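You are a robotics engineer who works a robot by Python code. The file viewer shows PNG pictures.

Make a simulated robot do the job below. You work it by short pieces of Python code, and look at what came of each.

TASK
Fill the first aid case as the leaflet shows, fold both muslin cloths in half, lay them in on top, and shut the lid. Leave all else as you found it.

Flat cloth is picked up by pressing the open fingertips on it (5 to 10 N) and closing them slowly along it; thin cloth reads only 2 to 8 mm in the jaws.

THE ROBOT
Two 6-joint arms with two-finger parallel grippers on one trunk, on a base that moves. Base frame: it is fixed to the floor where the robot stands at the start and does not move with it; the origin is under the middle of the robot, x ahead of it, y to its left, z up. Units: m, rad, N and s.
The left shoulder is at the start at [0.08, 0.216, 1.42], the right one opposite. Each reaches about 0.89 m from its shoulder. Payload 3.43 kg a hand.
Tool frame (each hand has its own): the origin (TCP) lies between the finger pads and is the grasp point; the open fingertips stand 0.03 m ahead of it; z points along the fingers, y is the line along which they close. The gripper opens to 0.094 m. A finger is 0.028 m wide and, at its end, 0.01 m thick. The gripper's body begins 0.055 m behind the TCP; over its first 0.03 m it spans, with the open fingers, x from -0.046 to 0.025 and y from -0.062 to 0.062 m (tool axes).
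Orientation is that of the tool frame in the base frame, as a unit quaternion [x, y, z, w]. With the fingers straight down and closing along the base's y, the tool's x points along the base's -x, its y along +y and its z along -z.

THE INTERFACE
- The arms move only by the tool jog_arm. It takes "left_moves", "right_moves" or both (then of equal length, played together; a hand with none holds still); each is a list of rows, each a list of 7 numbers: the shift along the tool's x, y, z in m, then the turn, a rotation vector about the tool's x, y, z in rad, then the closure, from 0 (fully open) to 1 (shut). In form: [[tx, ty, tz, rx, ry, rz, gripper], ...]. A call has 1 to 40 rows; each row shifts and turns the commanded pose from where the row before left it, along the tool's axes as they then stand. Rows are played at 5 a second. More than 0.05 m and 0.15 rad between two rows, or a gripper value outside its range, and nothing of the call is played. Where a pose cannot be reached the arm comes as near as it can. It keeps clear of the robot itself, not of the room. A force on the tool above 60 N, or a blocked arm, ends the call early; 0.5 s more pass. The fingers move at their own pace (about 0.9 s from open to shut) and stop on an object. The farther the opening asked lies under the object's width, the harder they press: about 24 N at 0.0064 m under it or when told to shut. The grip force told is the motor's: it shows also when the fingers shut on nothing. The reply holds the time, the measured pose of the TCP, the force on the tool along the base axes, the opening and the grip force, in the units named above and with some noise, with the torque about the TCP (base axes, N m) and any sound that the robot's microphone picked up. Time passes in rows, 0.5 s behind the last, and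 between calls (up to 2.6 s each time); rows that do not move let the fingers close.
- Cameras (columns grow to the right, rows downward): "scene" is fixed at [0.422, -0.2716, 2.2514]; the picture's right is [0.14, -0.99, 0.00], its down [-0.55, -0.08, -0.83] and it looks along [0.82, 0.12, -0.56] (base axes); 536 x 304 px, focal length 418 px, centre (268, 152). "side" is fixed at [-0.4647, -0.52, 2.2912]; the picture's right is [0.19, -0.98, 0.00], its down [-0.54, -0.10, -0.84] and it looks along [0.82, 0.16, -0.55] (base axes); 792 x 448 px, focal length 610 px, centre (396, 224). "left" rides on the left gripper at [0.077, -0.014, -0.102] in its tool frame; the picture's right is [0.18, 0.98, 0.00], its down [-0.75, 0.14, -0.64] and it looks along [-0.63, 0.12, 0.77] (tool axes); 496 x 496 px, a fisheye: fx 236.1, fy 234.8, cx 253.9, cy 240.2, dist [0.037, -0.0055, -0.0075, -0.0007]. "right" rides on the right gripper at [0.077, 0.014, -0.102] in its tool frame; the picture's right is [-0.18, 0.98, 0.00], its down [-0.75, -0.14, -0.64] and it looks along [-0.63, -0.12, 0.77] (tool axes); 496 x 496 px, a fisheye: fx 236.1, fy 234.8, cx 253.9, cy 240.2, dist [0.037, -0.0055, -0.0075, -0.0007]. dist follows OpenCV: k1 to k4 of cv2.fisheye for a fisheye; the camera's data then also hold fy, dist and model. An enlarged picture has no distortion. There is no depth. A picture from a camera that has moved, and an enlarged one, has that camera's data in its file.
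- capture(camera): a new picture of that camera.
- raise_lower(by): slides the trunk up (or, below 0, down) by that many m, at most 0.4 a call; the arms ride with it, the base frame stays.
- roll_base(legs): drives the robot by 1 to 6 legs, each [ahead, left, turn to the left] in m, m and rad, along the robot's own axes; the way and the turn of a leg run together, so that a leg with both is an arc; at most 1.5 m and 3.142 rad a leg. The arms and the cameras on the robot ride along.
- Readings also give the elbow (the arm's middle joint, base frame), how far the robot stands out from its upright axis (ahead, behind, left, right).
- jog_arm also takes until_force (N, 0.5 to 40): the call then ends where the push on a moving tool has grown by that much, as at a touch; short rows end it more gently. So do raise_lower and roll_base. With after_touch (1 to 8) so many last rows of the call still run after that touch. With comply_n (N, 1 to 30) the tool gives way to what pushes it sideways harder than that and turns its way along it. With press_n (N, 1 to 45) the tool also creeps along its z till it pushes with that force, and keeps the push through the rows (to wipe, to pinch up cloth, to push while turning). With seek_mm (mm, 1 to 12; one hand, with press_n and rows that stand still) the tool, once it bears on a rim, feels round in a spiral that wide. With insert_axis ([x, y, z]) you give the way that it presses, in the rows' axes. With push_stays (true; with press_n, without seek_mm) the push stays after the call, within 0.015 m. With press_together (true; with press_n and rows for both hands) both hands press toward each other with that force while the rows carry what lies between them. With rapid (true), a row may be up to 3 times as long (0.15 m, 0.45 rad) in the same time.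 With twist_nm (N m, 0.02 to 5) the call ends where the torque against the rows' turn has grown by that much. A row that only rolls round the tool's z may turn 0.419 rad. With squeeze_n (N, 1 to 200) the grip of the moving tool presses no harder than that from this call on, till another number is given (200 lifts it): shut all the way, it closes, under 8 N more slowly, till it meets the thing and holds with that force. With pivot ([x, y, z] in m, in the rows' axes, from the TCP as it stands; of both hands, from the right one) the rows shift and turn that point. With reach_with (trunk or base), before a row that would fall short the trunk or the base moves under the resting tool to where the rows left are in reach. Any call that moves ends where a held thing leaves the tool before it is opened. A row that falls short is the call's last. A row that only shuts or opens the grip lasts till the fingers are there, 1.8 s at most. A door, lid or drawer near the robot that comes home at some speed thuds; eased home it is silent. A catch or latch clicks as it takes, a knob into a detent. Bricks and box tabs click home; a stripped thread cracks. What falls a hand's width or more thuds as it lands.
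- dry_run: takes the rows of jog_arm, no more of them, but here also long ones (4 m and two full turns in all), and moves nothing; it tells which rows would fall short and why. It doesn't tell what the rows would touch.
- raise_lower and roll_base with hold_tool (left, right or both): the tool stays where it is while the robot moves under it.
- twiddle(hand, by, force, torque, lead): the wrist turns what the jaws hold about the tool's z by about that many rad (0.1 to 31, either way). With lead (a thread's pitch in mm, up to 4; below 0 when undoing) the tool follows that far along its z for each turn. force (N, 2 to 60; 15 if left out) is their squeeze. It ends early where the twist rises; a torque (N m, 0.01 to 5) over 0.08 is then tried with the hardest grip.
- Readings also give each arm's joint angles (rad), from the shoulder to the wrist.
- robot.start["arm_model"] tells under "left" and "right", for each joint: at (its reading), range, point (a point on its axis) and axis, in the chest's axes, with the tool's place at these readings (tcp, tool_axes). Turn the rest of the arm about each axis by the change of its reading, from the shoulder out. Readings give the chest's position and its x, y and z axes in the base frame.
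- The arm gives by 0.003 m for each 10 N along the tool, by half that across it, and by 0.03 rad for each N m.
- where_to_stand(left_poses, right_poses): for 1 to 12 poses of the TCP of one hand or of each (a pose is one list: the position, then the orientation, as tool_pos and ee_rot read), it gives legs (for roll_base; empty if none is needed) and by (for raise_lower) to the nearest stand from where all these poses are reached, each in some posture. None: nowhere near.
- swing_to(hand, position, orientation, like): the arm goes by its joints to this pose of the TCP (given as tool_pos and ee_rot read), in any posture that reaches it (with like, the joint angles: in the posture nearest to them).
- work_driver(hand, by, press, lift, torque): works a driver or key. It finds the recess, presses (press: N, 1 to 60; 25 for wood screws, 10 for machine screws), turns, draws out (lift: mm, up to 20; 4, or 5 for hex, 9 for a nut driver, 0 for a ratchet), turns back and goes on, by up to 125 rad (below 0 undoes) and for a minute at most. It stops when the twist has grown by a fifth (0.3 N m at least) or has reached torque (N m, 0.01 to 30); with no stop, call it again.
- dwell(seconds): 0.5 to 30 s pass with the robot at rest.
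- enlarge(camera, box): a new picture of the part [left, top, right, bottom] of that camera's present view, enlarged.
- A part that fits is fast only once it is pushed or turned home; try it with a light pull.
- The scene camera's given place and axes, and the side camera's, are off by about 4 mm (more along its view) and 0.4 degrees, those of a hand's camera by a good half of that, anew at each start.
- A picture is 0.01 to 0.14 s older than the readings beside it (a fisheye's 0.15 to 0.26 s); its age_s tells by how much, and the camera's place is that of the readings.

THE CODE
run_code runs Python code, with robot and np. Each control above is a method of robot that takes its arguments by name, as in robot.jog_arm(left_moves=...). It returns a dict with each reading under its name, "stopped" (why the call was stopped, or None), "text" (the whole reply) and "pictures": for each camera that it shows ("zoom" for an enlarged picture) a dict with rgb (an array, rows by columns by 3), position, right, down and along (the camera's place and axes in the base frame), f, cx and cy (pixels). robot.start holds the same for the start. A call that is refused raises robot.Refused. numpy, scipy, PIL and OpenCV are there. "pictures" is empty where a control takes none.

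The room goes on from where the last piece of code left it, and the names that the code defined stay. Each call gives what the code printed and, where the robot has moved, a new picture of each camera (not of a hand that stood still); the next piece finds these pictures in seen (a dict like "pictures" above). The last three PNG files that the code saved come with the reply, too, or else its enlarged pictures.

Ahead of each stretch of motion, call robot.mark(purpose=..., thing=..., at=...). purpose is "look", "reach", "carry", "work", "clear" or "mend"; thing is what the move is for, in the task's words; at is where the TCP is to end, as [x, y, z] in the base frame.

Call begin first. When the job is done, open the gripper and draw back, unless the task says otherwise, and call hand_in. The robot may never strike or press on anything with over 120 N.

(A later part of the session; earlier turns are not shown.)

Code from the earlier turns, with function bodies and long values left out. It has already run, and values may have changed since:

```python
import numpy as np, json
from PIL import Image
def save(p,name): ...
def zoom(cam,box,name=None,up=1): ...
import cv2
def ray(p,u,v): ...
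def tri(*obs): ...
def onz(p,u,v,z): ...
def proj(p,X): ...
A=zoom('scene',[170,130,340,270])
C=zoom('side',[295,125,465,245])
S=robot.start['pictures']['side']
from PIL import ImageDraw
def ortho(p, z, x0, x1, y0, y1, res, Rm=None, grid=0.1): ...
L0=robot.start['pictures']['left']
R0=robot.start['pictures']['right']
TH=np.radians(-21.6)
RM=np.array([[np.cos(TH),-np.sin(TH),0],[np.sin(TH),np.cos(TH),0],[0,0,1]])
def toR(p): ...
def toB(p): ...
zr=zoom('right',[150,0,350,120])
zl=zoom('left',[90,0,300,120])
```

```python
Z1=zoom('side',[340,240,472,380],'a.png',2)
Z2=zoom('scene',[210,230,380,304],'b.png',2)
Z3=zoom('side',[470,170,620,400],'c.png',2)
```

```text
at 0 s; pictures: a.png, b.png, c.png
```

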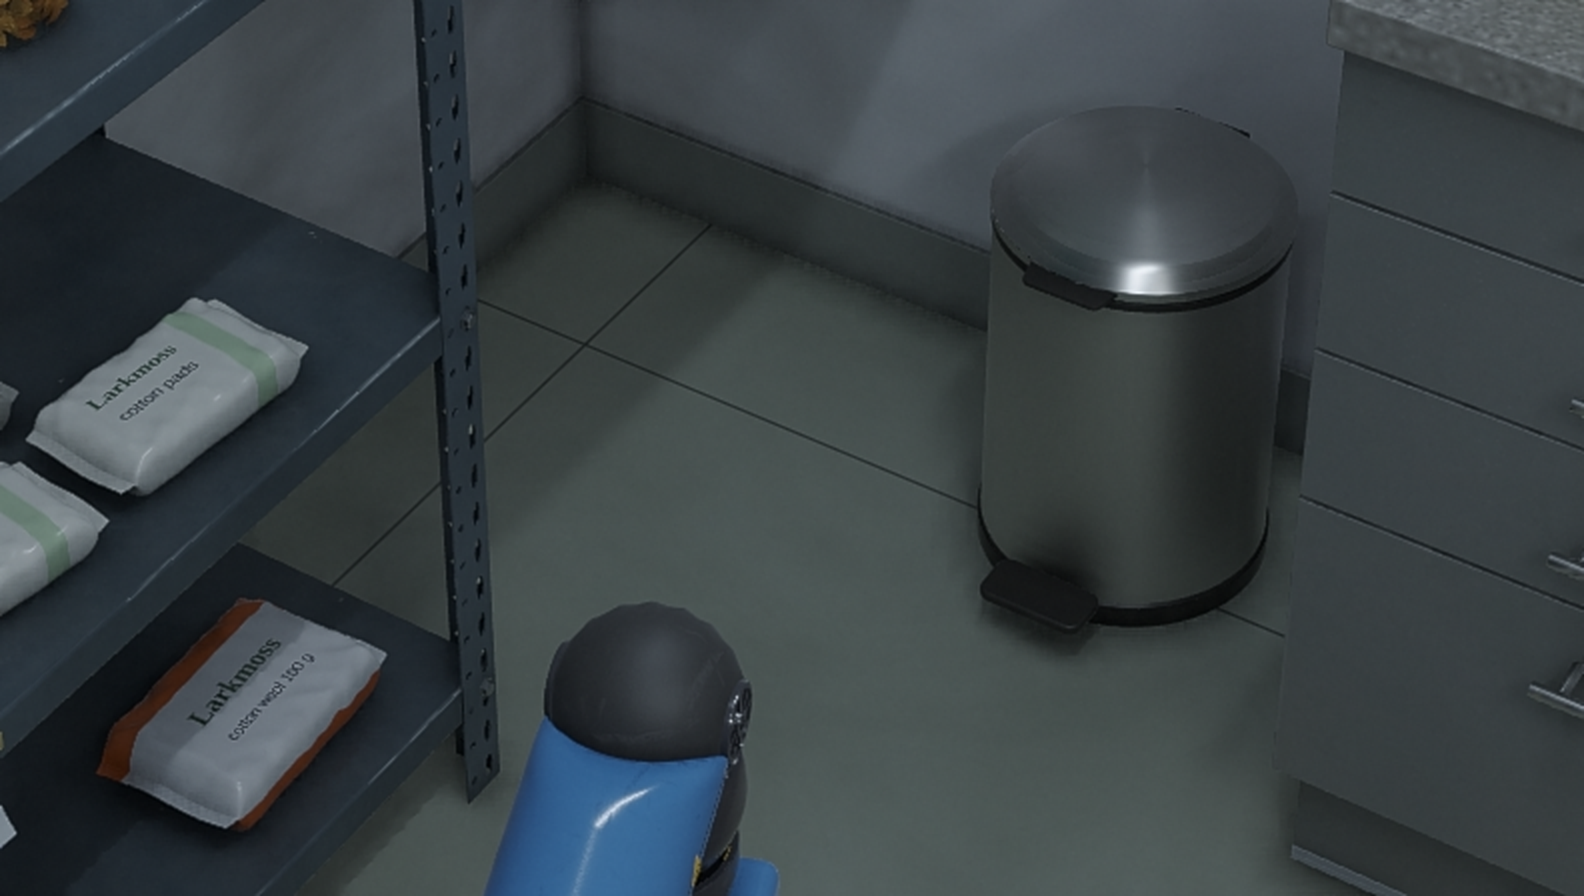

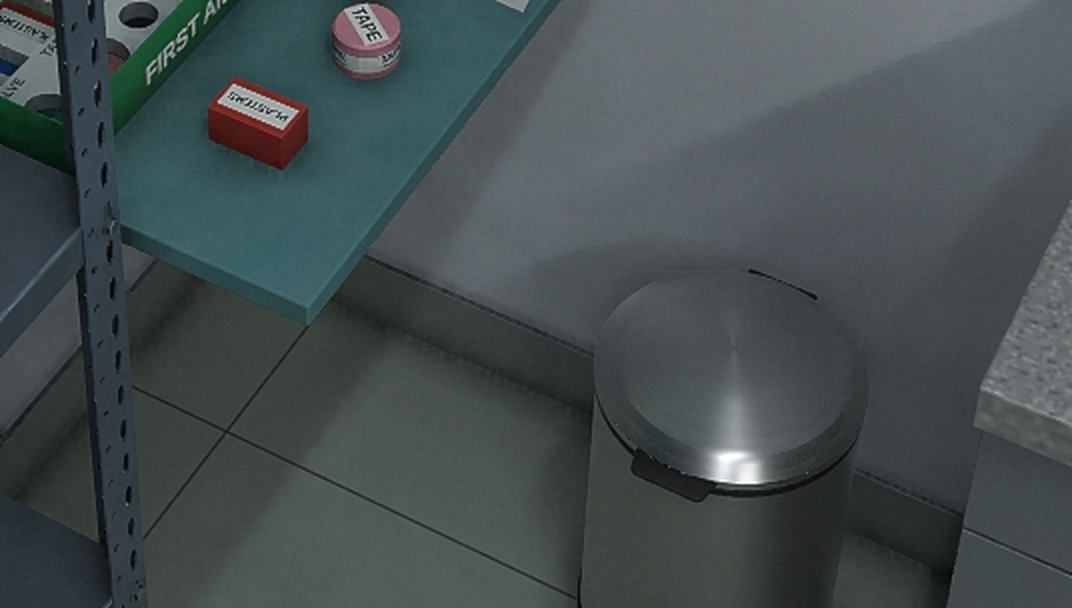

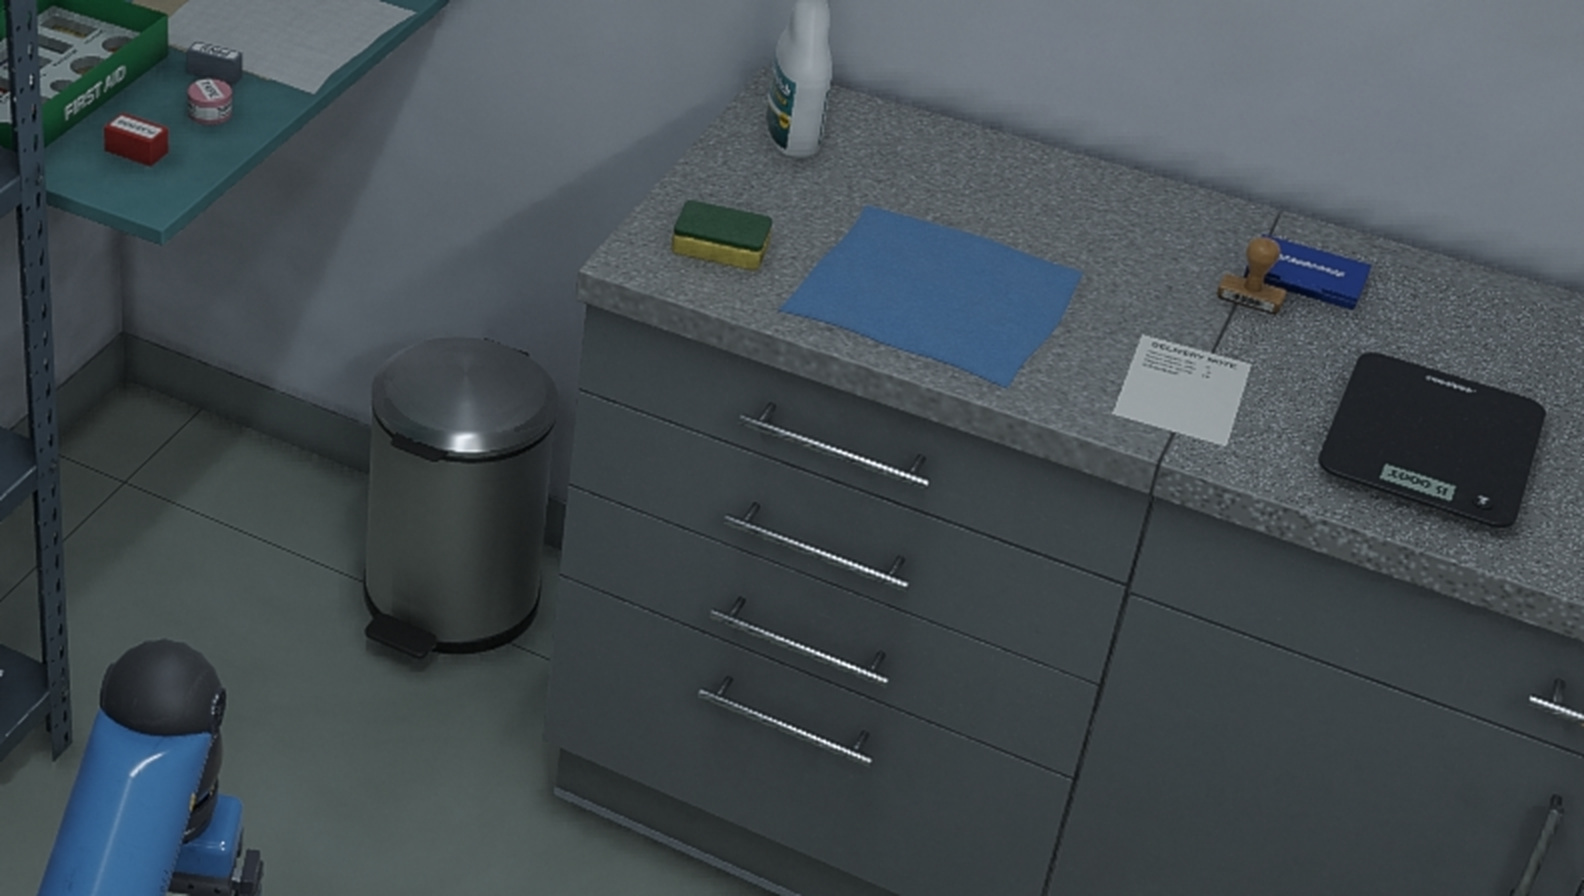

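```python
print('tile X', toR(onz(Z1,585/2,346/2,0)), toR(onz(Z2,227/2,431/2,0)), toR(tri((Z1,585/2,346/2),(Z2,227/2,431/2))[0]))
print('corner', toR(onz(Z1,588/2,178/2,0)),'skirt',toR(onz(Z1,712/2,225/2,0)), toR(onz(Z1,985/2,333/2,0)),toR(onz(Z2,588/2,408/2,0)))
print('tile line',toR(onz(Z1,1283/2,634/2,0)),toR(onz(Z1,333/2,585/2,0)))
print('post',toR(onz(Z1,470/2,802/2,0)),toR(onz(Z1,499/2,772/2,0)))
print('toe',toR(onz(Z1,1292/2,858/2,0)),toR(onz(Z3,555/2,797/2,0)),toR(onz(Z3,770/2,895/2,0)))
print('pedal',toR(onz(Z1,1030/2,612/2,0.03)), 'bin',toR(onz(Z1,1123/2,520/2,0)))
print('bin top',toR(tri((Z1,1146/2,178/2),(Z2,734/2,348/2))[0]))
print('cab corner',toR(tri((Z3,580/2,270/2),(Z2,980/2,388/2))[0]))
for h in (0.84,0.86,0.88,0.9): print(h,toR(onz(Z3,580/2,270/2,h)),toR(onz(Z3,1281/2,211/2,h)),toR(onz(Z3,1159/2,463/2,h)))
for h in (0.78,0.80,0.82,0.84): print(h,toR(onz(C,408,392,h)),toR(onz(C,685,158,h)),toR(onz(C,359,66,h)),'|',toR(onz(A,276,276,h)),toR(onz(A,412,99,h)),toR(onz(A,237,41,h)))
```

```text
tile X [2.014  0.9393 0.    ] [2.0408 0.958  0.    ] [ 2.1003  0.9995 -0.0872]
corner [2.2241 1.0791 0.    ] skirt [2.2267 0.9384 0.    ] [2.2264 0.6409 0.    ] [2.2593 0.6377 0.    ]
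tile line [2.0186 0.2397 0.    ] [1.6401 0.9418 0.    ]
post [1.5012 0.6996 0.    ] [1.54  0.699 0.   ]
toe [1.7978 0.1254 0.    ] [1.7948 0.1238 0.    ] [ 1.7919 -0.1671  0.    ]
pedal [1.8999 0.4156 0.03  ] bin [2.0708 0.4169 0.    ]
bin top [2.148  0.4506 0.3077]
cab corner [1.7426 0.1405 0.8435]
0.84 [1.7452 0.1434 0.84  ] [ 2.2714 -0.4658  0.84  ] [ 1.7465 -0.4646  0.84  ]
0.86 [1.7178 0.1324 0.86  ] [ 2.2368 -0.4684  0.86  ] [ 1.7191 -0.4673  0.86  ]
0.88 [1.6904 0.1215 0.88  ] [ 2.2022 -0.471   0.88  ] [ 1.6917 -0.4699  0.88  ]
0.9 [1.663  0.1105 0.9   ] [ 2.1675 -0.4736  0.9   ] [ 1.6644 -0.4725  0.9   ]
0.78 [1.6364 0.6111 0.78  ] [2.3432 0.6103 0.78  ] [2.3412 1.1681 0.78  ] | [1.6247 0.5993 0.78  ] [2.3408 0.6004 0.78  ] [2.3459 1.1633 0.78  ]
0.8 [1.6115 0.5944 0.8   ] [2.309  0.5936 0.8   ] [2.3071 1.144  0.8   ] | [1.6093 0.5899 0.8   ] [2.3156 0.5909 0.8   ] [2.3207 1.1462 0.8   ]
0.82 [1.5867 0.5776 0.82  ] [2.2748 0.5769 0.82  ] [2.2729 1.1199 0.82  ] | [1.5939 0.5804 0.82  ] [2.2905 0.5814 0.82  ] [2.2955 1.129  0.82  ]
0.84 [1.5619 0.5609 0.84  ] [2.2406 0.5601 0.84  ] [2.2387 1.0958 0.84  ] | [1.5785 0.5709 0.84  ] [2.2654 0.5719 0.84  ] [2.2703 1.1119 0.84  ]
at 0 s; pictures: none, as the robot has not moved
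```

```python
Z4=zoom('side',[290,75,410,205],'a.png',2)
Z5=zoom('scene',[165,95,285,215],'b.png',2.5)
```

```text
at 0 s; pictures: a.png, b.png
```

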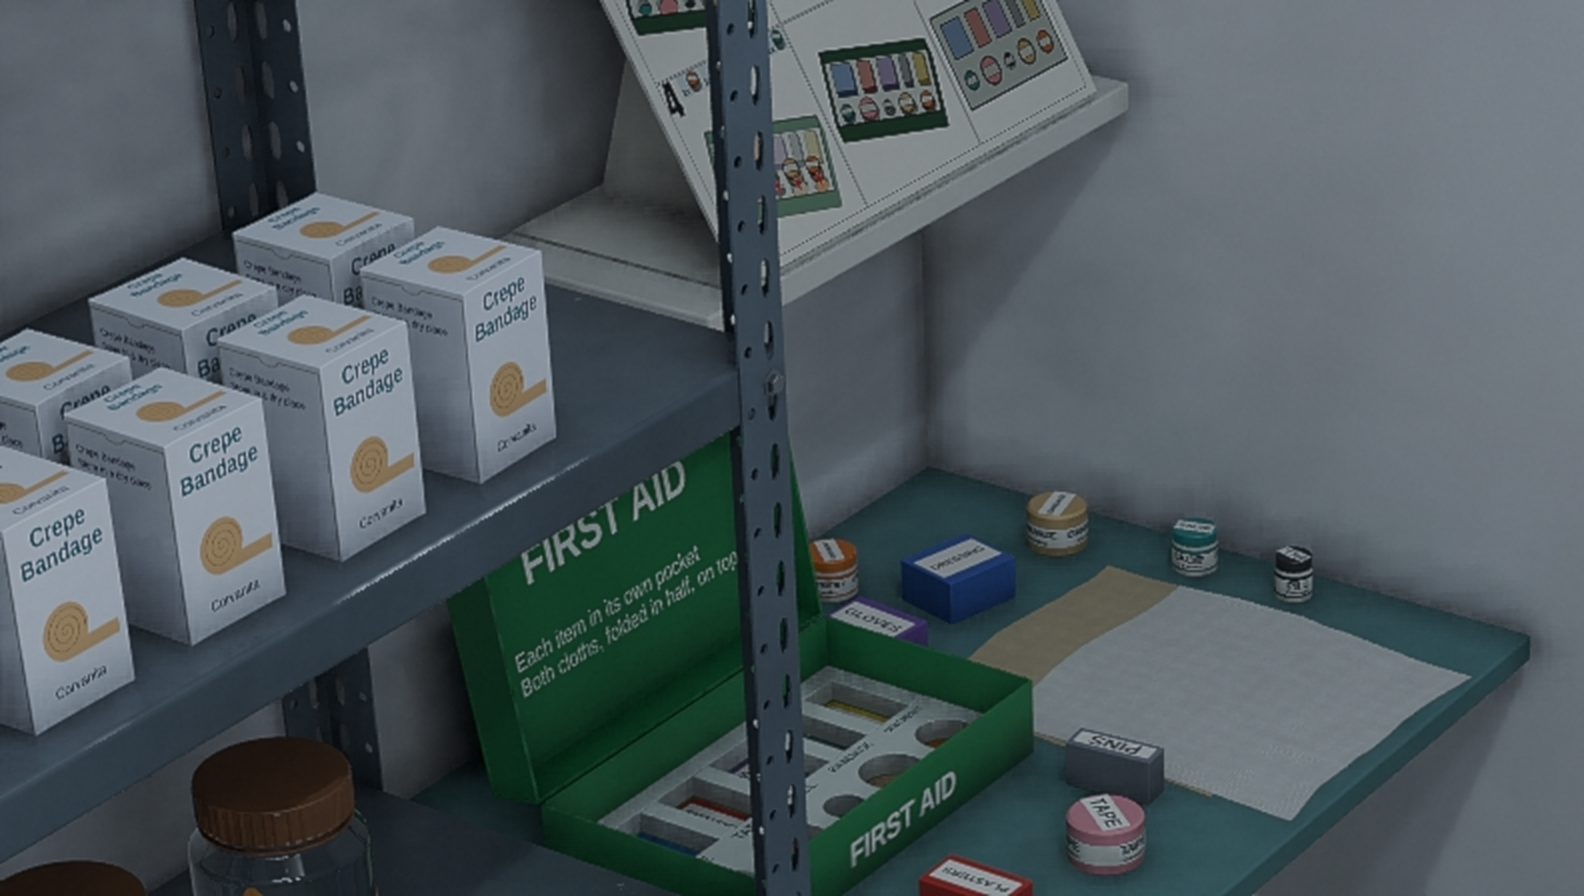

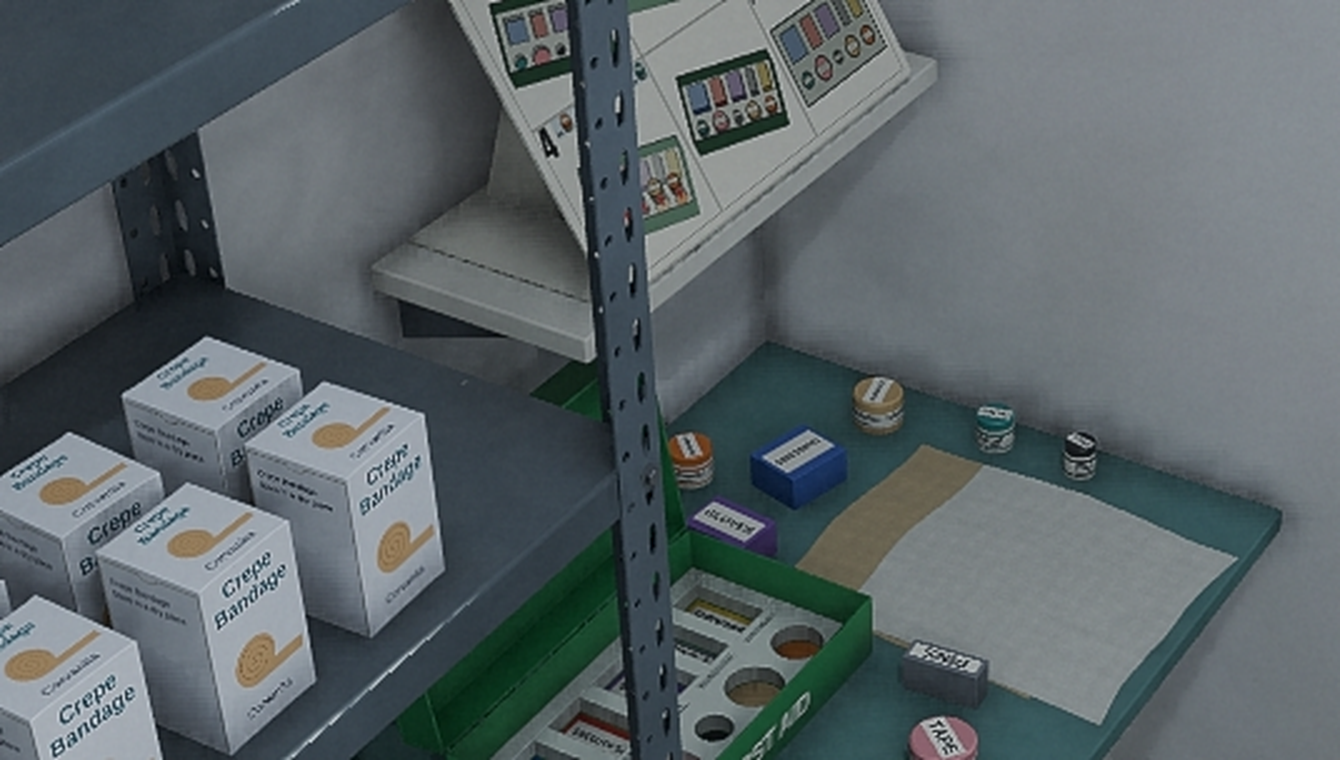

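```python
from scipy.spatial.transform import Rotation as Rot
from scipy.optimize import least_squares
def adj(p,rv,dt=np.zeros(3)):
    q=dict(p);Rr=Rot.from_rotvec(rv).as_matrix()
    for k in ('right','down','along'): q[k]=Rr@np.array(p[k])
    q['position']=np.array(p['position'])+dt
    return q
names=dict(tu=2.03,tv=0.94,wu=2.25,wv=1.09,tz=0.84,t0u=1.565,t0v=0.56,cu=1.72,cv=0.135,cz=0.865,cv2=-0.467,pu=1.5,pv=0.7,lz=1.25,lu=1.75,lv=0.87,lu2=2.24,sk=2.235,toe=1.795,a=-0.17,b=0.24,c=1.64,d=0.64,e=0.64,bu=2.07,bv=0.42,bz=0.37,f=0.3,g=1.7,th=TH,cwu=2.24)
keys=list(names)
def obs(n):
    return [('S',Z1,585/2,346/2,(n['tu'],n['tv'],0)),('C',Z2,227/2,431/2,(n['tu'],n['tv'],0)),
    ('S',Z1,712/2,225/2,(n['sk'],n['tv'],0)),('S',Z1,1283/2,634/2,(n['tu'],n['b'],0)),('S',Z1,333/2,585/2,(n['c'],n['tv'],0)),
    ('C',Z2,578/2,598/2,(n['tu'],n['f'],0)),('C',Z2,148/2,536/2,(n['g'],n['tv'],0)),
    ('S',Z1,588/2,178/2,(n['sk'],n['wv']-(n['wu']-n['sk']),0)),
    ('S',C,408,391,(n['t0u'],n['t0v'],n['tz'])),('C',A,276,275,(n['t0u'],n['t0v'],n['tz'])),
    ('S',Z4,1530/2,636/2,(n['wu'],n['t0v'],n['tz'])),('C',Z5,1282/2.5,511/2.5,(n['wu'],n['t0v'],n['tz'])),
    ('S',Z4,930/2,467/2,(n['wu'],n['wv'],n['tz'])),('C',Z5,768/2.5,341/2.5,(n['wu'],n['wv'],n['tz'])),
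    ('S',Z3,580/2,270/2,(n['cu'],n['cv'],n['cz'])),('C',Z2,980/2,388/2,(n['cu'],n['cv'],n['cz'])),
    ('S',Z3,1159/2,463/2,(n['cu'],n['cv2'],n['cz'])),('S',Z3,1281/2,211/2,(n['cwu'],n['cv2'],n['cz'])),
    ('S',Z1,1146/2,178/2,(n['bu'],n['bv'],n['bz'])),('C',Z2,734/2,348/2,(n['bu'],n['bv'],n['bz'])),
    ('S',Z4,1128/2,84/2,(n['lu2'],n['lv'],n['lz'])),('C',Z5,937/2.5,59/2.5,(n['lu2'],n['lv'],n['lz'])),
    ('C',Z5,588/2.5,336/2.5,(n['lu'],n['lv'],n['lz'])),('C',Z5,373/2.5,266/2.5,(n['lu'],n['wv'],n['lz'])),
    ]
def res(x):
    n=dict(zip(keys,x[12:]));Rm=Rot.from_rotvec([0,0,n['th']]).as_matrix();r=[]
    for c,p,u,v,P in obs(n):
        q=adj(p,x[0:3],x[6:9]) if c=='S' else adj(p,x[3:6],x[9:12])
        r+=list((proj(q,Rm@np.array(P))[0]-[u,v])/p['f']/0.0005)
    r+=list(x[:6]/0.005)+list(x[6:12]/0.005)+[(n['tu']-2.035)/0.012,(n['tv']-0.939)/0.012,(n['wu']-n['sk']-0.012)/0.004,(n['th']-TH)/0.005]
    return np.array(r)
so=least_squares(res,np.r_[np.zeros(12),[names[k] for k in keys]])
print(so.x[:12],dict(zip(keys,np.round(so.x[12:],3))),np.round(so.fun,1))
cal={'S':(so.x[0:3],so.x[6:9]),'C':(so.x[3:6],so.x[9:12])}
def cS(p): return adj(p,*cal['S'])
def cC(p): return adj(p,*cal['C'])
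```

```text
[ 0.0028 -0.0032 -0.0008 -0.0014  0.0026  0.0021 -0.0013 -0.002  -0.0005
  0.0011 -0.0008 -0.0009] {'tu': np.float64(2.03), 'tv': np.float64(0.955), 'wu': np.float64(2.252), 'wv': np.float64(1.108), 'tz': np.float64(0.843), 't0u': np.float64(1.572), 't0v': np.float64(0.57), 'cu': np.float64(1.718), 'cv': np.float64(0.136), 'cz': np.float64(0.867), 'cv2': np.float64(-0.464), 'pu': np.float64(-33.477), 'pv': np.float64(-27.967), 'lz': np.float64(1.207), 'lu': np.float64(1.737), 'lv': np.float64(0.911), 'lu2': np.float64(2.235), 'sk': np.float64(2.241), 'toe': np.float64(45.194), 'a': np.float64(-21.332), 'b': np.float64(0.25), 'c': np.float64(1.652), 'd': np.float64(17.665), 'e': np.float64(7.462), 'bu': np.float64(2.1), 'bv': np.float64(0.435), 'bz': np.float64(0.357), 'f': np.float64(0.542), 'g': np.float64(1.877), 'th': np.float64(-0.379), 'cwu': np.float64(2.236)} [ 0.2 -0.7  0.7  0.5 -1.   0.1 -0.1  0.2  0.3  0.3 -0.1  0.2 -0.2 -0.2
 -0.5 -0.5 -0.2  0.1 -0.  -0.2  0.5  0.5 -0.  -0.7  0.1  0.6  0.2 -0.1
 -0.5  0.4  0.3 -0.1  0.3 -0.1 -0.3 -0.1  1.1 -0.3 -0.8  0.3  0.1 -0.6
 -0.5 -0.2  0.   1.4  0.4 -0.9  0.6 -0.6 -0.2 -0.3  0.5  0.4 -0.3 -0.4
 -0.1  0.2 -0.2 -0.2 -0.4  1.3 -0.1 -0.3]
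at 0 s; pictures: none, as the robot has not moved
```

```python
TH=-0.379
RM=Rot.from_rotvec([0,0,TH]).as_matrix()
Z6=cS(zoom('side',[345,135,445,195],'a.png',2))
Z7=cC(zoom('scene',[215,145,305,195],'b.png',3))
```

```text
at 0 s; pictures: a.png, b.png
```

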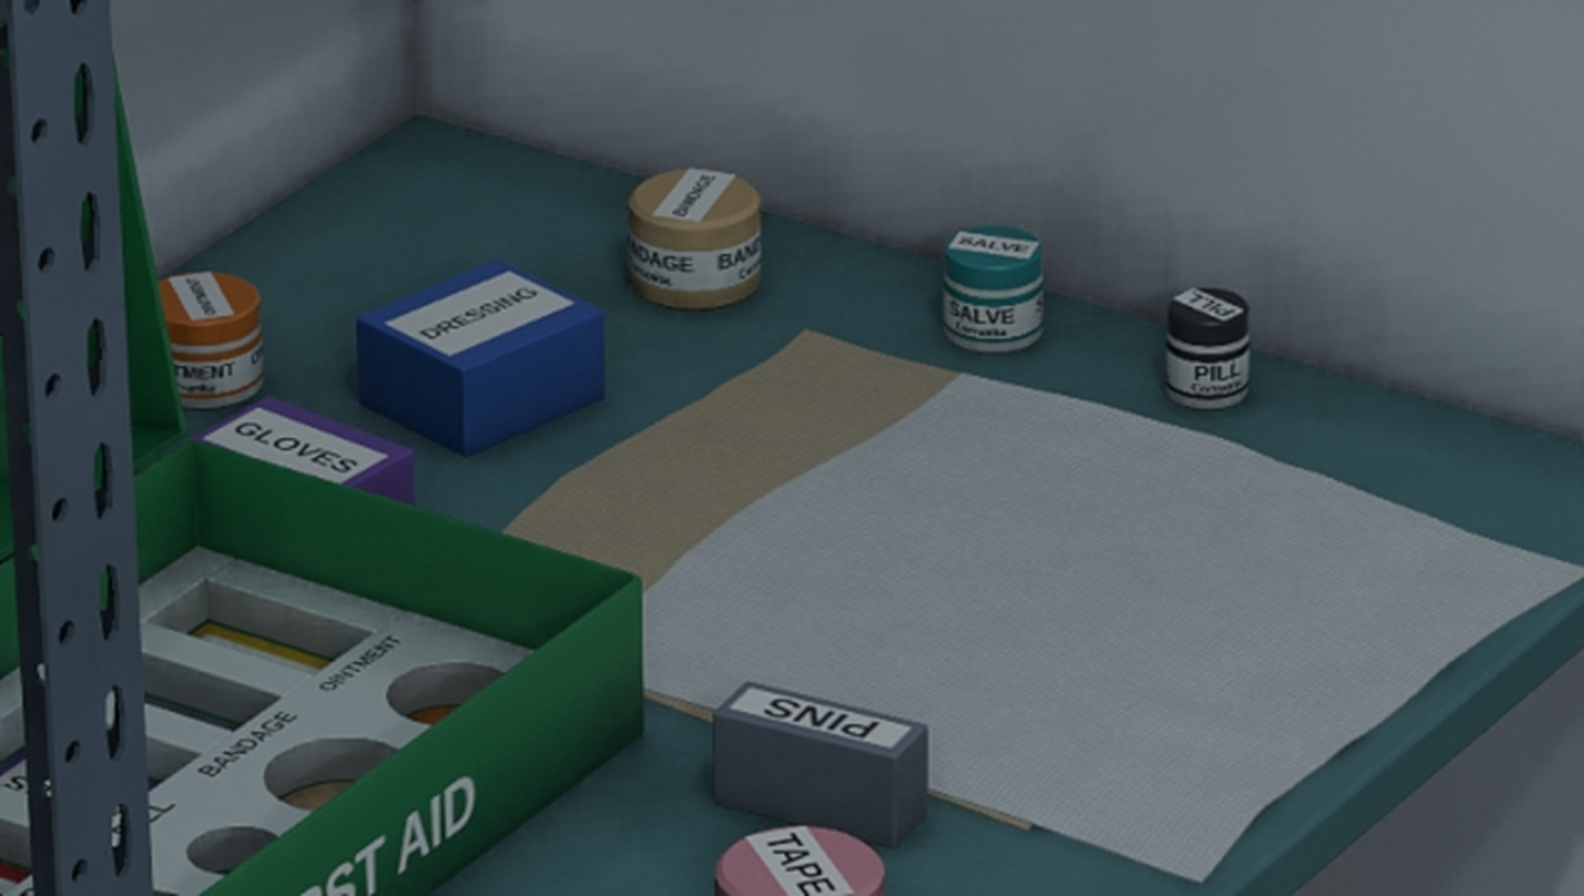

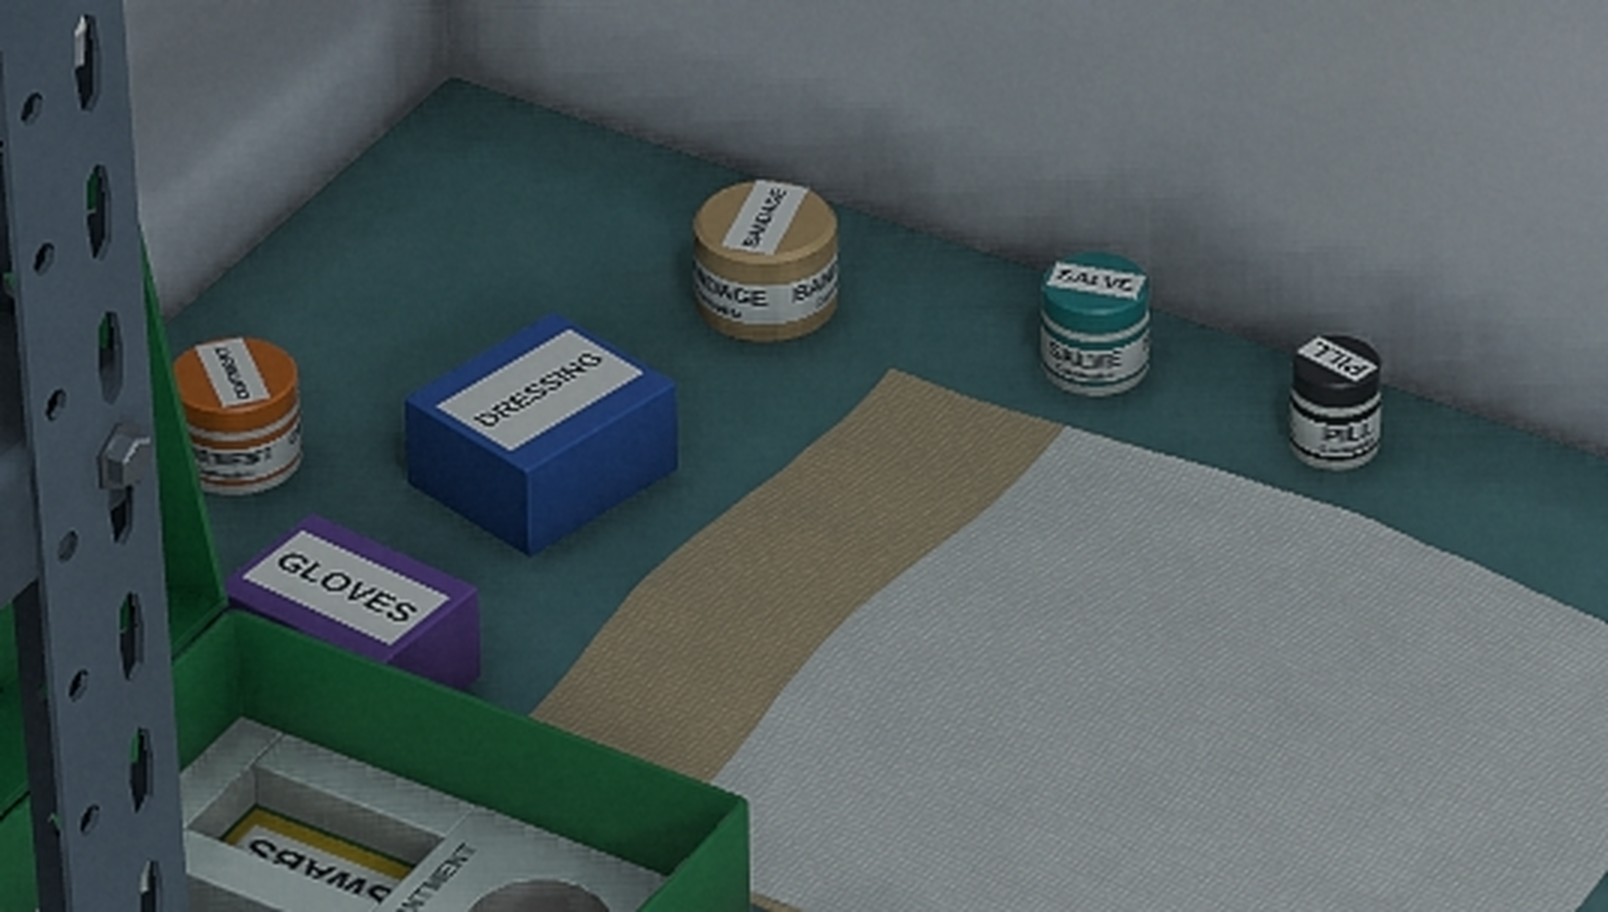

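```python
Z8=cS(zoom('side',[305,155,415,218],'a.png',2))
Z9=cC(zoom('scene',[185,175,289,237],'b.png',3))
```

```text
at 0 s; pictures: a.png, b.png
```

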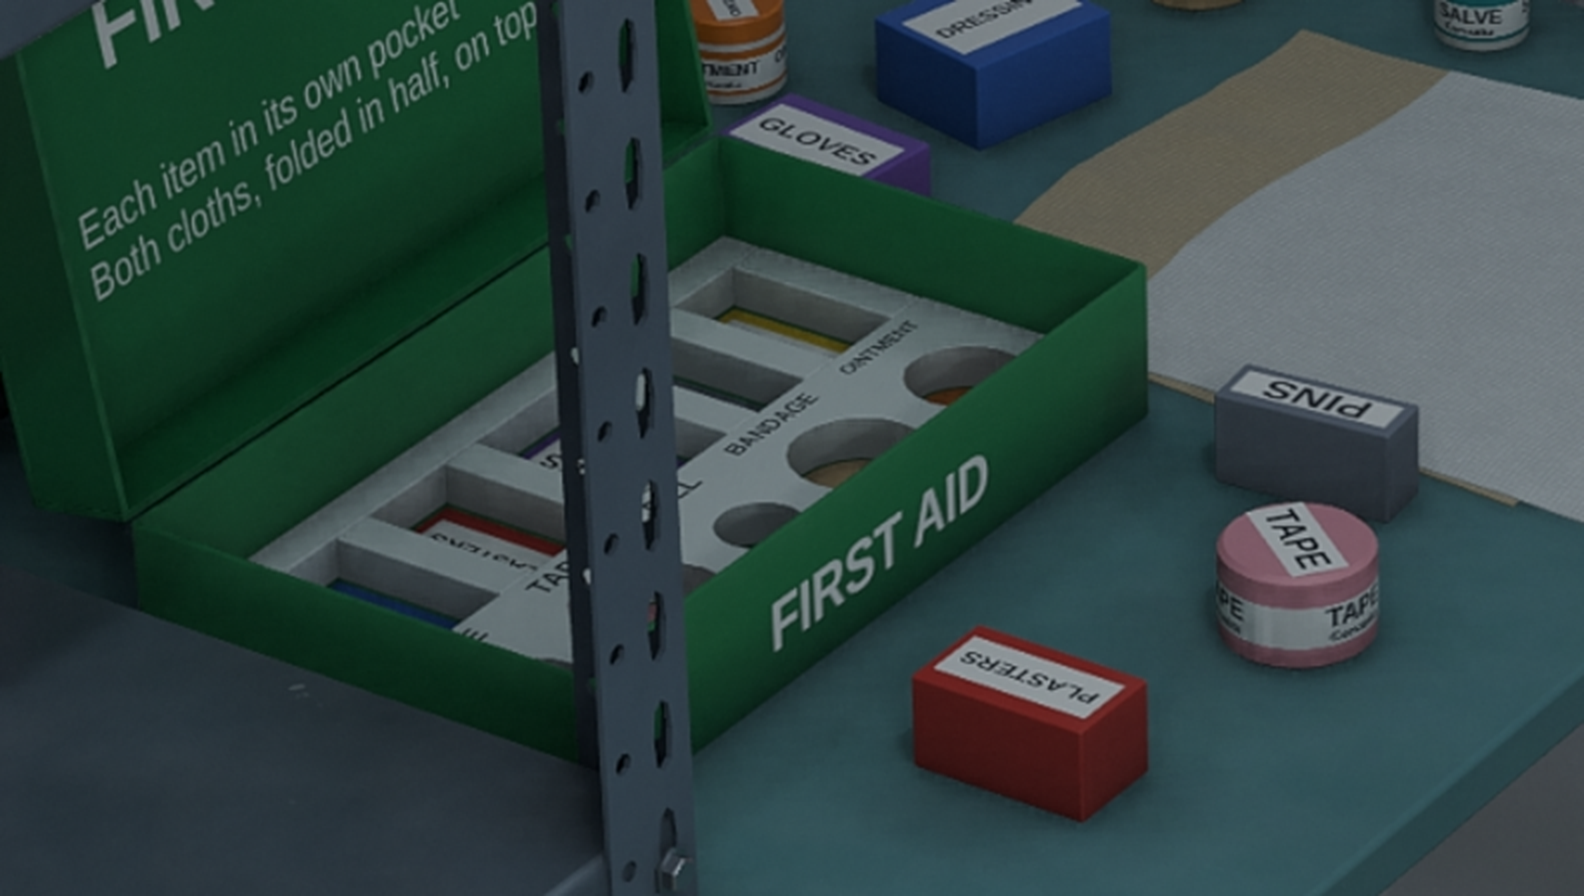

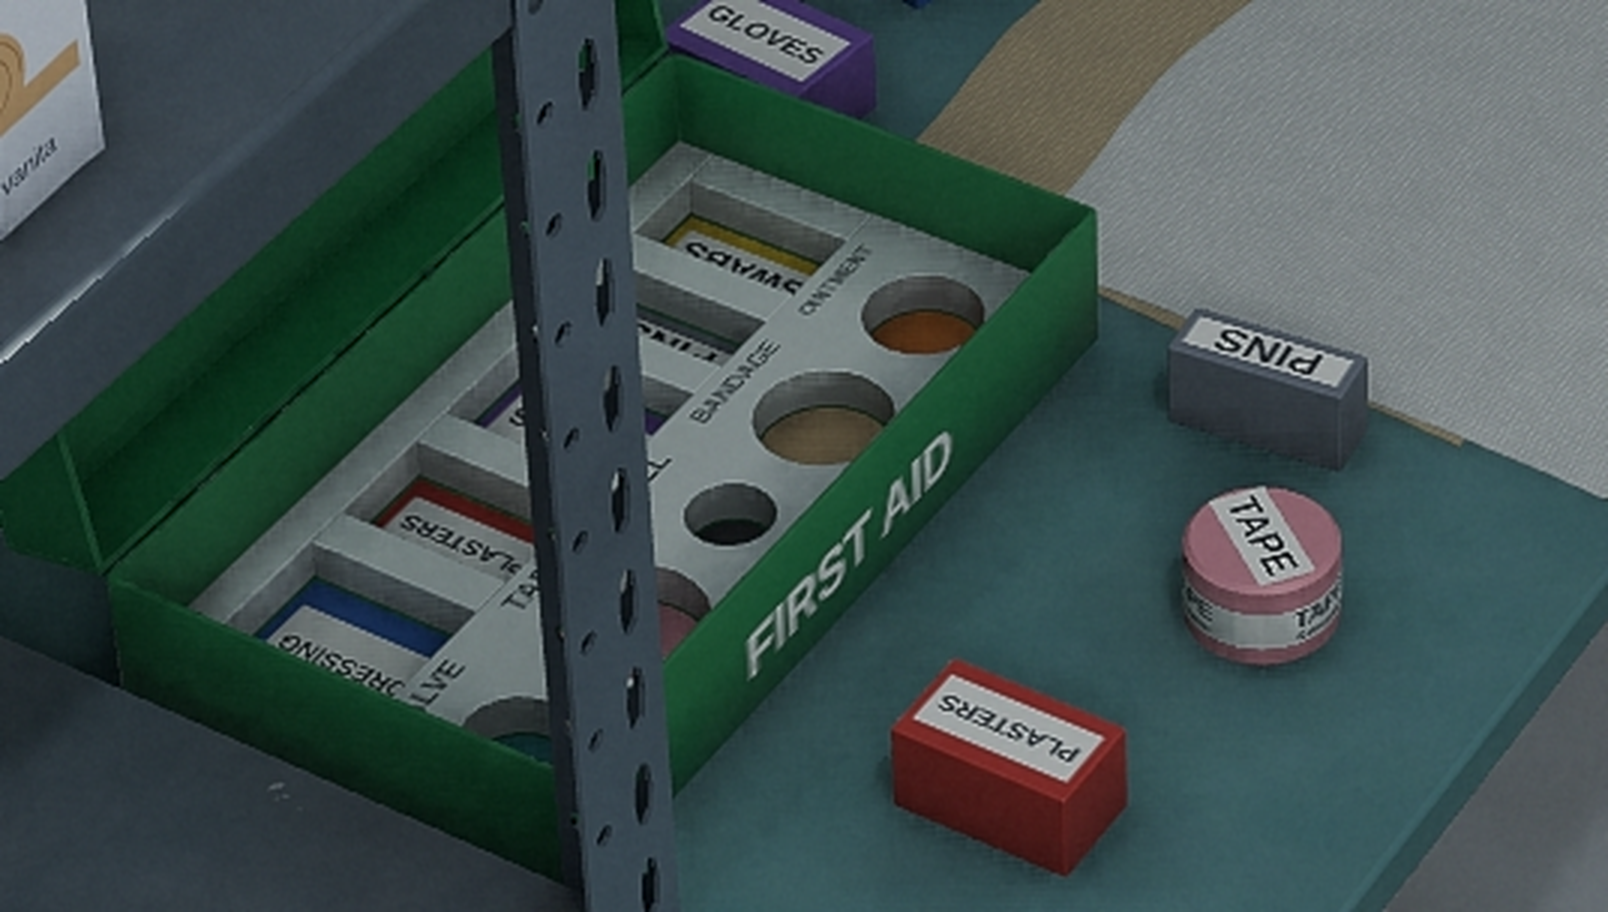

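```python
TZ=0.843
def T2(a,b,pa,pb,sa=2,sb=3): 
    x,e=tri((a,pa[0]/sa,pa[1]/sa),(b,pb[0]/sb,pb[1]/sb)); return toR(x),round(e[0],4)
def O(p,uv,z,s): return toR(onz(p,uv[0]/s,uv[1]/s,z))
print('dressing bottom',T2(Z6,Z7,(468,455),(530,556)),'top',T2(Z6,Z7,(465,368),(528,466)))
print('plasters bottom',T2(Z8,Z9,(1083,821),(1066,876)),'top',T2(Z8,Z9,(1082,729),(1064,794)))
print('pins bottom',T2(Z8,Z9,(1387,521),(1338,469)),'top',T2(Z8,Z9,(1387,437),(1338,396)))
print('case FR bottom',T2(Z8,Z9,(1148,417),(1098,338)),'top',T2(Z8,Z9,(1146,263),(1097,208)))
print('case BL top',T2(Z8,Z9,(135,524),(108,576)),'BR top',T2(Z8,Z9,(722,138),(676,55)))
print('insert BR',T2(Z8,Z9,(727,237),(682,142)), 'pocket', T2(Z8,Z9,(735,266),(692,179)),'floor',T2(Z8,Z9,(735,301),(692,211)))
print('lid hinge side',T2(Z8,Z9,(130,518),(106,570)))
for n,pts,z in [('dress',[(405,400),(555,314),(677,381),(528,466)],0.878),('gloves',[(230,577),(312,516),(480,590)],0.878)]:
    P=np.array([O(Z7,p,z,3) for p in pts]);print(n,P[:,:2],np.linalg.norm(np.diff(P,axis=0),axis=1))
for n,pts,z in [('plast',[(891,722),(956,659),(1127,730),(1064,794)],0.876),('pins',[(1167,348),(1196,309),(1368,356),(1338,396)],0.876)]:
    P=np.array([O(Z9,p,z,3) for p in pts]);print(n,P[:,:2],np.linalg.norm(np.diff(P,axis=0),axis=1))
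for n,a,b in [('band',(694,196),(765,216)),('salve',(994,245),(1096,281)),('pill',(1208,305),(1337,359)),('oint',(203,295),(235,372))]:
    print(n,T2(Z6,Z7,a,b))
print('tape',T2(Z8,Z9,(1297,539),(1262,534)))
```

```text
dressing bottom (array([2.0294, 0.9364, 0.8498]), 0.0005) top (array([2.0346, 0.9399, 0.8797]), 0.0001)
plasters bottom (array([1.6723, 0.6525, 0.8489]), 0.0) top (array([1.6765, 0.6551, 0.8797]), 0.0)
pins bottom (array([1.8835, 0.6726, 0.8486]), 0.0002) top (array([1.8855, 0.674 , 0.8792]), 0.0002)
case FR bottom (array([1.9037, 0.781 , 0.8462]), 0.0) top (array([1.9017, 0.7795, 0.9067]), 0.0002)
case BL top (array([1.586 , 0.9589, 0.9039]), 0.0004) BR top (array([1.9038, 0.9569, 0.9036]), 0.0001)
insert BR (array([1.9007, 0.9543, 0.8671]), 0.0002) pocket (array([1.8843, 0.939 , 0.8676]), 0.0) floor (array([1.8811, 0.9373, 0.8558]), 0.0001)
lid hinge side (array([1.5865, 0.9606, 0.9052]), 0.0001)
dress [[2.0465 0.9933]
 [2.1093 0.9777]
 [2.0977 0.925 ]
 [2.0365 0.9413]] [0.0647 0.0539 0.0633]
gloves [[1.9438 0.9889]
 [1.9818 0.9846]
 [1.9763 0.9199]] [0.0382 0.065 ]
plast [[1.6795 0.7218]
 [1.7144 0.7193]
 [1.7141 0.6548]
 [1.6796 0.6572]] [0.035  0.0646 0.0346]
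pins [[1.8811 0.7391]
 [1.9039 0.741 ]
 [1.912  0.6773]
 [1.8886 0.6759]] [0.0229 0.0642 0.0234]
band (array([2.1876, 0.947 , 0.8797]), 0.0)
salve (array([2.2057, 0.8344, 0.8827]), 0.0002)
pill (array([2.2074, 0.7488, 0.8817]), 0.0)
oint (array([2.0267, 1.0437, 0.8829]), 0.0001)
tape (array([1.8107, 0.661 , 0.8809]), 0.0001)
at 0 s; pictures: none, as the robot has not moved
```

```python
AM=robot.start['arm_model']
def rotm(a,t):
    a=np.asarray(a,float);a=a/np.linalg.norm(a);K=np.array([[0,-a[2],a[1]],[a[2],0,-a[0]],[-a[1],a[0],0]]);return np.eye(3)+np.sin(t)*K+(1-np.cos(t))*K@K
JI=[0,1,3,4,5,6]
def fk(h,q,full=False):
    m=AM[h];R=np.eye(3);t=np.zeros(3);pts=[];ax=[]
    for k,i in enumerate(JI):
        p=np.array(m['point'][i]);a=np.array(m['axis'][i]);pts.append(R@p+t);ax.append(R@a)
        Ri=rotm(a,q[k]-m['at'][i]);t=t+R@(p-Ri@p);R=R@Ri
    P=R@np.array(m['tcp'])+t;Rt=R@np.array(m['tool_axes']).T
    return (P,Rt,np.array(pts),np.array(ax)) if full else (P,Rt)
def lims(h): return np.array([AM[h]['range'][i] for i in JI])
def ik(h,P,Rt,q0,n=60):
    q=np.array(q0,float);L=lims(h)
    for it in range(n):
        p,R,pts,ax=fk(h,q,True)
        e=np.r_[P-p,0.3*Rot.from_matrix(Rt@R.T).as_rotvec()]
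        if np.linalg.norm(e)<2e-4:break
        J=np.vstack([np.cross(ax,p-pts).T,0.3*ax.T])
        dq=J.T@np.linalg.solve(J@J.T+1e-4*np.eye(6),e)
        dq*=min(1,0.35/np.abs(dq).max());q=np.clip(q+dq,L[:,0],L[:,1])
    return q,float(np.linalg.norm(e))
# tool orientation in room frame: az = direction in which the hand looks (tool -x, horizontal), tilt = fingers lean toward az, roll = about az
def TR(az,tilt=0,side=0):
    R0=np.array([[-1,0,0],[0,1,0],[0,0,-1.]])
    return rotm([0,0,1],np.radians(az))@rotm([1,0,0],np.radians(side))@rotm([0,1,0],-np.radians(tilt))@R0
print(TR(0,20))
def chestT(st):
    u,v,hd,z=st;return rotm([0,0,1],np.radians(hd)),np.array([u,v,z])
BOX={'rack':([-1,0.70,0],[1.548,1.11,2.1]),'table':([1.572,0.57,0.82],[2.252,1.108,0.846]),'ledge':([1.737,0.911,1.185],[2.25,1.108,1.21]),'leaf':([1.76,0.93,1.2],[2.23,1.108,1.48]),
'brk1':([1.77,1.0,1.11],[1.81,1.108,1.19]),'brk2':([2.16,1.0,1.11],[2.21,1.108,1.19]),
'wallu':([2.252,-2,0],[2.5,1.3,2.5]),'wallv':([-1,1.108,0],[2.5,1.3,2.5]),'cab':([1.705,-2,0],[2.252,0.138,0.87]),'spray':([2.07,-0.02,0.8],[2.2,0.12,1.14]),
'case':([1.586,0.78,0.84],[1.904,0.958,0.906]),'lid1':([1.586,0.96,0.9],[1.904,1.02,0.97]),'lid2':([1.586,0.972,0.97],[1.904,1.03,1.03]),'lid3':([1.586,0.982,1.03],[1.904,1.04,1.09])}
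def bdist(P,b):
    lo,hi=np.array(b[0]),np.array(b[1]);d=np.maximum(lo-P,P-hi)
    return np.linalg.norm(np.maximum(d,0),axis=1)+np.minimum(d.max(1),0)
def spheres(h,q,st):
    P,R,pts,ax=fk(h,q,True);Rc,tc=chestT(st);S_=[]
    sh,el,wr=pts[1],pts[2],pts[4];fo=pts[3]
    for s in np.linspace(0,1,9): S_.append((*(sh+(el-sh)*s),0.075 if s==0 else 0.055,0))
    for s in np.linspace(0,1,7): S_.append((*(fo+(wr-fo)*s),0.047,1))
    for z in (-0.16,-0.125): S_.append((*(P+R@[0,0,z]),0.045,2))
    for x in (-0.046,0.025):
        for y in (-0.062,0,0.062):
            for z in (-0.055,-0.085,-0.115): S_.append((*(P+R@[x,y,z]),0.0,2))
    S_.append((*(P+R@[0.08,0.014 if h=='right' else -0.014,-0.11]),0.03,3))
    S_=np.array(S_);S_[:,:3]=S_[:,:3]@Rc.T+tc;return S_
def clear(h,q,st,skip=()):
    S_=spheres(h,q,st);best=(9,'')
    for n,b in BOX.items():
        if n in skip: continue
        d=bdist(S_[:,:3],b)-S_[:,3];i=d.argmin()
        if d[i]<best[0]:best=(round(float(d[i]),3),n+':'+['upper','fore','hand','cam'][int(S_[i,4])])
    return best
def solve(h,P,R,st,q0=None):
    Rc,tc=chestT(st);Pc=Rc.T@(np.array(P)-tc);Rr=Rc.T@R
    if q0 is None:
        sy=0.2156 if h=='left' else -0.2156;w=Pc-Rr[:,2]*0.205;a=np.arctan2(w[1]-sy,w[0]-0.08);az=np.arctan2(-Rr[1,0],-Rr[0,0]);dd=(az-a+np.pi)%(2*np.pi)-np.pi
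        q0=[a,0.5,1.2,0,-1.6,dd] if h=='left' else [-a,0.5,1.2,0,-1.6,-dd]
    return ik(h,Pc,Rr,q0)
# head and shoulder sizes
for n,uv,y in (('head front',(192,325),0),('head front side',(170,345),-0.08),('neck',(105,420),0),('head top',(90,272),0.03),('R shoulder top',(272,398),-0.216),('R shoulder right',(314,440),-0.29)):
    o,d=ray(cS(S),*uv);print(n,o+d*(y-o[1])/d[1])
def pose7(P,R): return list(toB(P))+list(Rot.from_matrix(RM@R).as_quat())
ps=[pose7([2.188-0.008,0.947,0.892],TR(0,15)),pose7([1.633,0.903,0.9],TR(90,0)),pose7([1.697,0.688,0.89],TR(90,0)),pose7([2.027,1.036,0.892],TR(90,15))]
print(robot.where_to_stand(right_poses=ps)['text']); print(robot.where_to_stand(left_poses=ps)['text'])
```

```text
[[-0.9397  0.      0.342 ]
 [ 0.      1.      0.    ]
 [-0.342   0.     -0.9397]]
head front [0.2784 0.     1.5352]
head front side [ 0.1028 -0.08    1.6676]
neck [0.0266 0.     1.5786]
head top [0.1226 0.03   1.7689]
R shoulder top [ 0.12   -0.216   1.5659]
R shoulder right [ 0.0861 -0.29    1.5288]
legs: None
by: None
legs: None
by: None
at 0 s; pictures: scene, side
```

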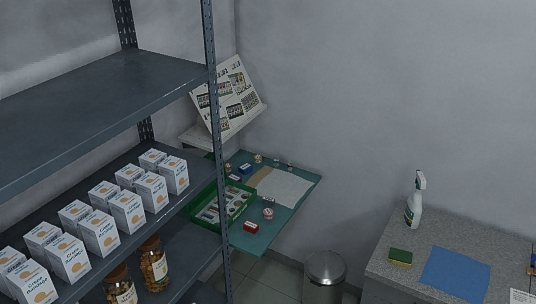

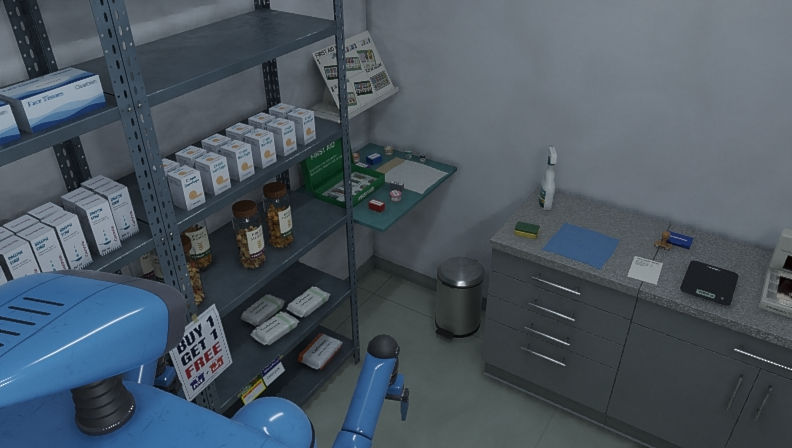

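```python
BASEP=np.array([(0.225,0.24),(0.205,0.285),(0.16,0.315),(-0.25,0.315),(-0.31,0.28),(-0.33,0.22)]);BASEP=np.vstack([BASEP,(BASEP*[1,-1])[::-1]])
def dens(P,n=12): return np.vstack([P[i]+(P[(i+1)%len(P)]-P[i])*s for i in range(len(P)) for s in np.linspace(0,1,n,endpoint=False)])
BD=dens(BASEP,25)
def baseclear(u,v,hd):
    Rc,tc=chestT((u,v,hd,0));P=np.c_[BD,np.full(len(BD),0.15)]@Rc.T+tc
    return min(bdist(P,BOX['rack']).min(),bdist(P,BOX['cab']).min())
for hd in range(-20,95,10):
    best=[]
    for h,sy in (('right',-0.2156),('left',0.2156)):
        b=(9,)
        for u in np.arange(1.3,1.6,0.005):
            for v in np.arange(0.25,0.48,0.005):
                if baseclear(u,v,hd)>0.025:
                    Rc,tc=chestT((u,v,hd,0));s=Rc@[0.08,sy,0]+tc;d=np.hypot(s[0]-2.188,s[1]-0.947)
                    if d<b[0]: b=(round(d,3),round(u,3),round(v,3),s[:2])
        best.append(b)
    print(hd,*[[float(x) if np.isscalar(x) else x for x in b] for b in best])
```

```text
-20 [1.128, 1.49, 0.29, array([1.4914, 0.06  ])] [0.73, 1.49, 0.29, array([1.6389, 0.4652])]
-10 [1.083, 1.48, 0.32, array([1.5213, 0.0938])] [0.731, 1.48, 0.32, array([1.5962, 0.5184])]
0 [1.039, 1.455, 0.355, array([1.535 , 0.1394])] [0.754, 1.455, 0.355, array([1.535 , 0.5706])]
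10 [1.043, 1.415, 0.335, array([1.5312, 0.1366])] [0.827, 1.415, 0.335, array([1.4563, 0.5612])]
20 [1.035, 1.385, 0.32, array([1.5339, 0.1448])] [0.895, 1.385, 0.32, array([1.3864, 0.55  ])]
30 [1.002, 1.375, 0.32, array([1.5521, 0.1733])] [0.941, 1.375, 0.32, array([1.3365, 0.5467])]
40 [0.952, 1.39, 0.32, array([1.5899, 0.2063])] [0.967, 1.39, 0.32, array([1.3127, 0.5366])]
50 [0.887, 1.42, 0.33, array([1.6366, 0.2527])] [0.975, 1.42, 0.33, array([1.3063, 0.5299])]
60 [0.825, 1.435, 0.35, array([1.6617, 0.3115])] [0.993, 1.435, 0.35, array([1.2883, 0.5271])]
70 [0.774, 1.43, 0.38, array([1.66  , 0.3814])] [1.023, 1.43, 0.38, array([1.2548, 0.5289])]
80 [0.745, 1.405, 0.41, array([1.6312, 0.4513])] [1.068, 1.405, 0.41, array([1.2066, 0.5262])]
90 [0.719, 1.39, 0.445, array([1.6056, 0.525 ])] [1.098, 1.39, 0.445, array([1.1744, 0.525 ])]
at 0 s; pictures: none, as the robot has not moved
```

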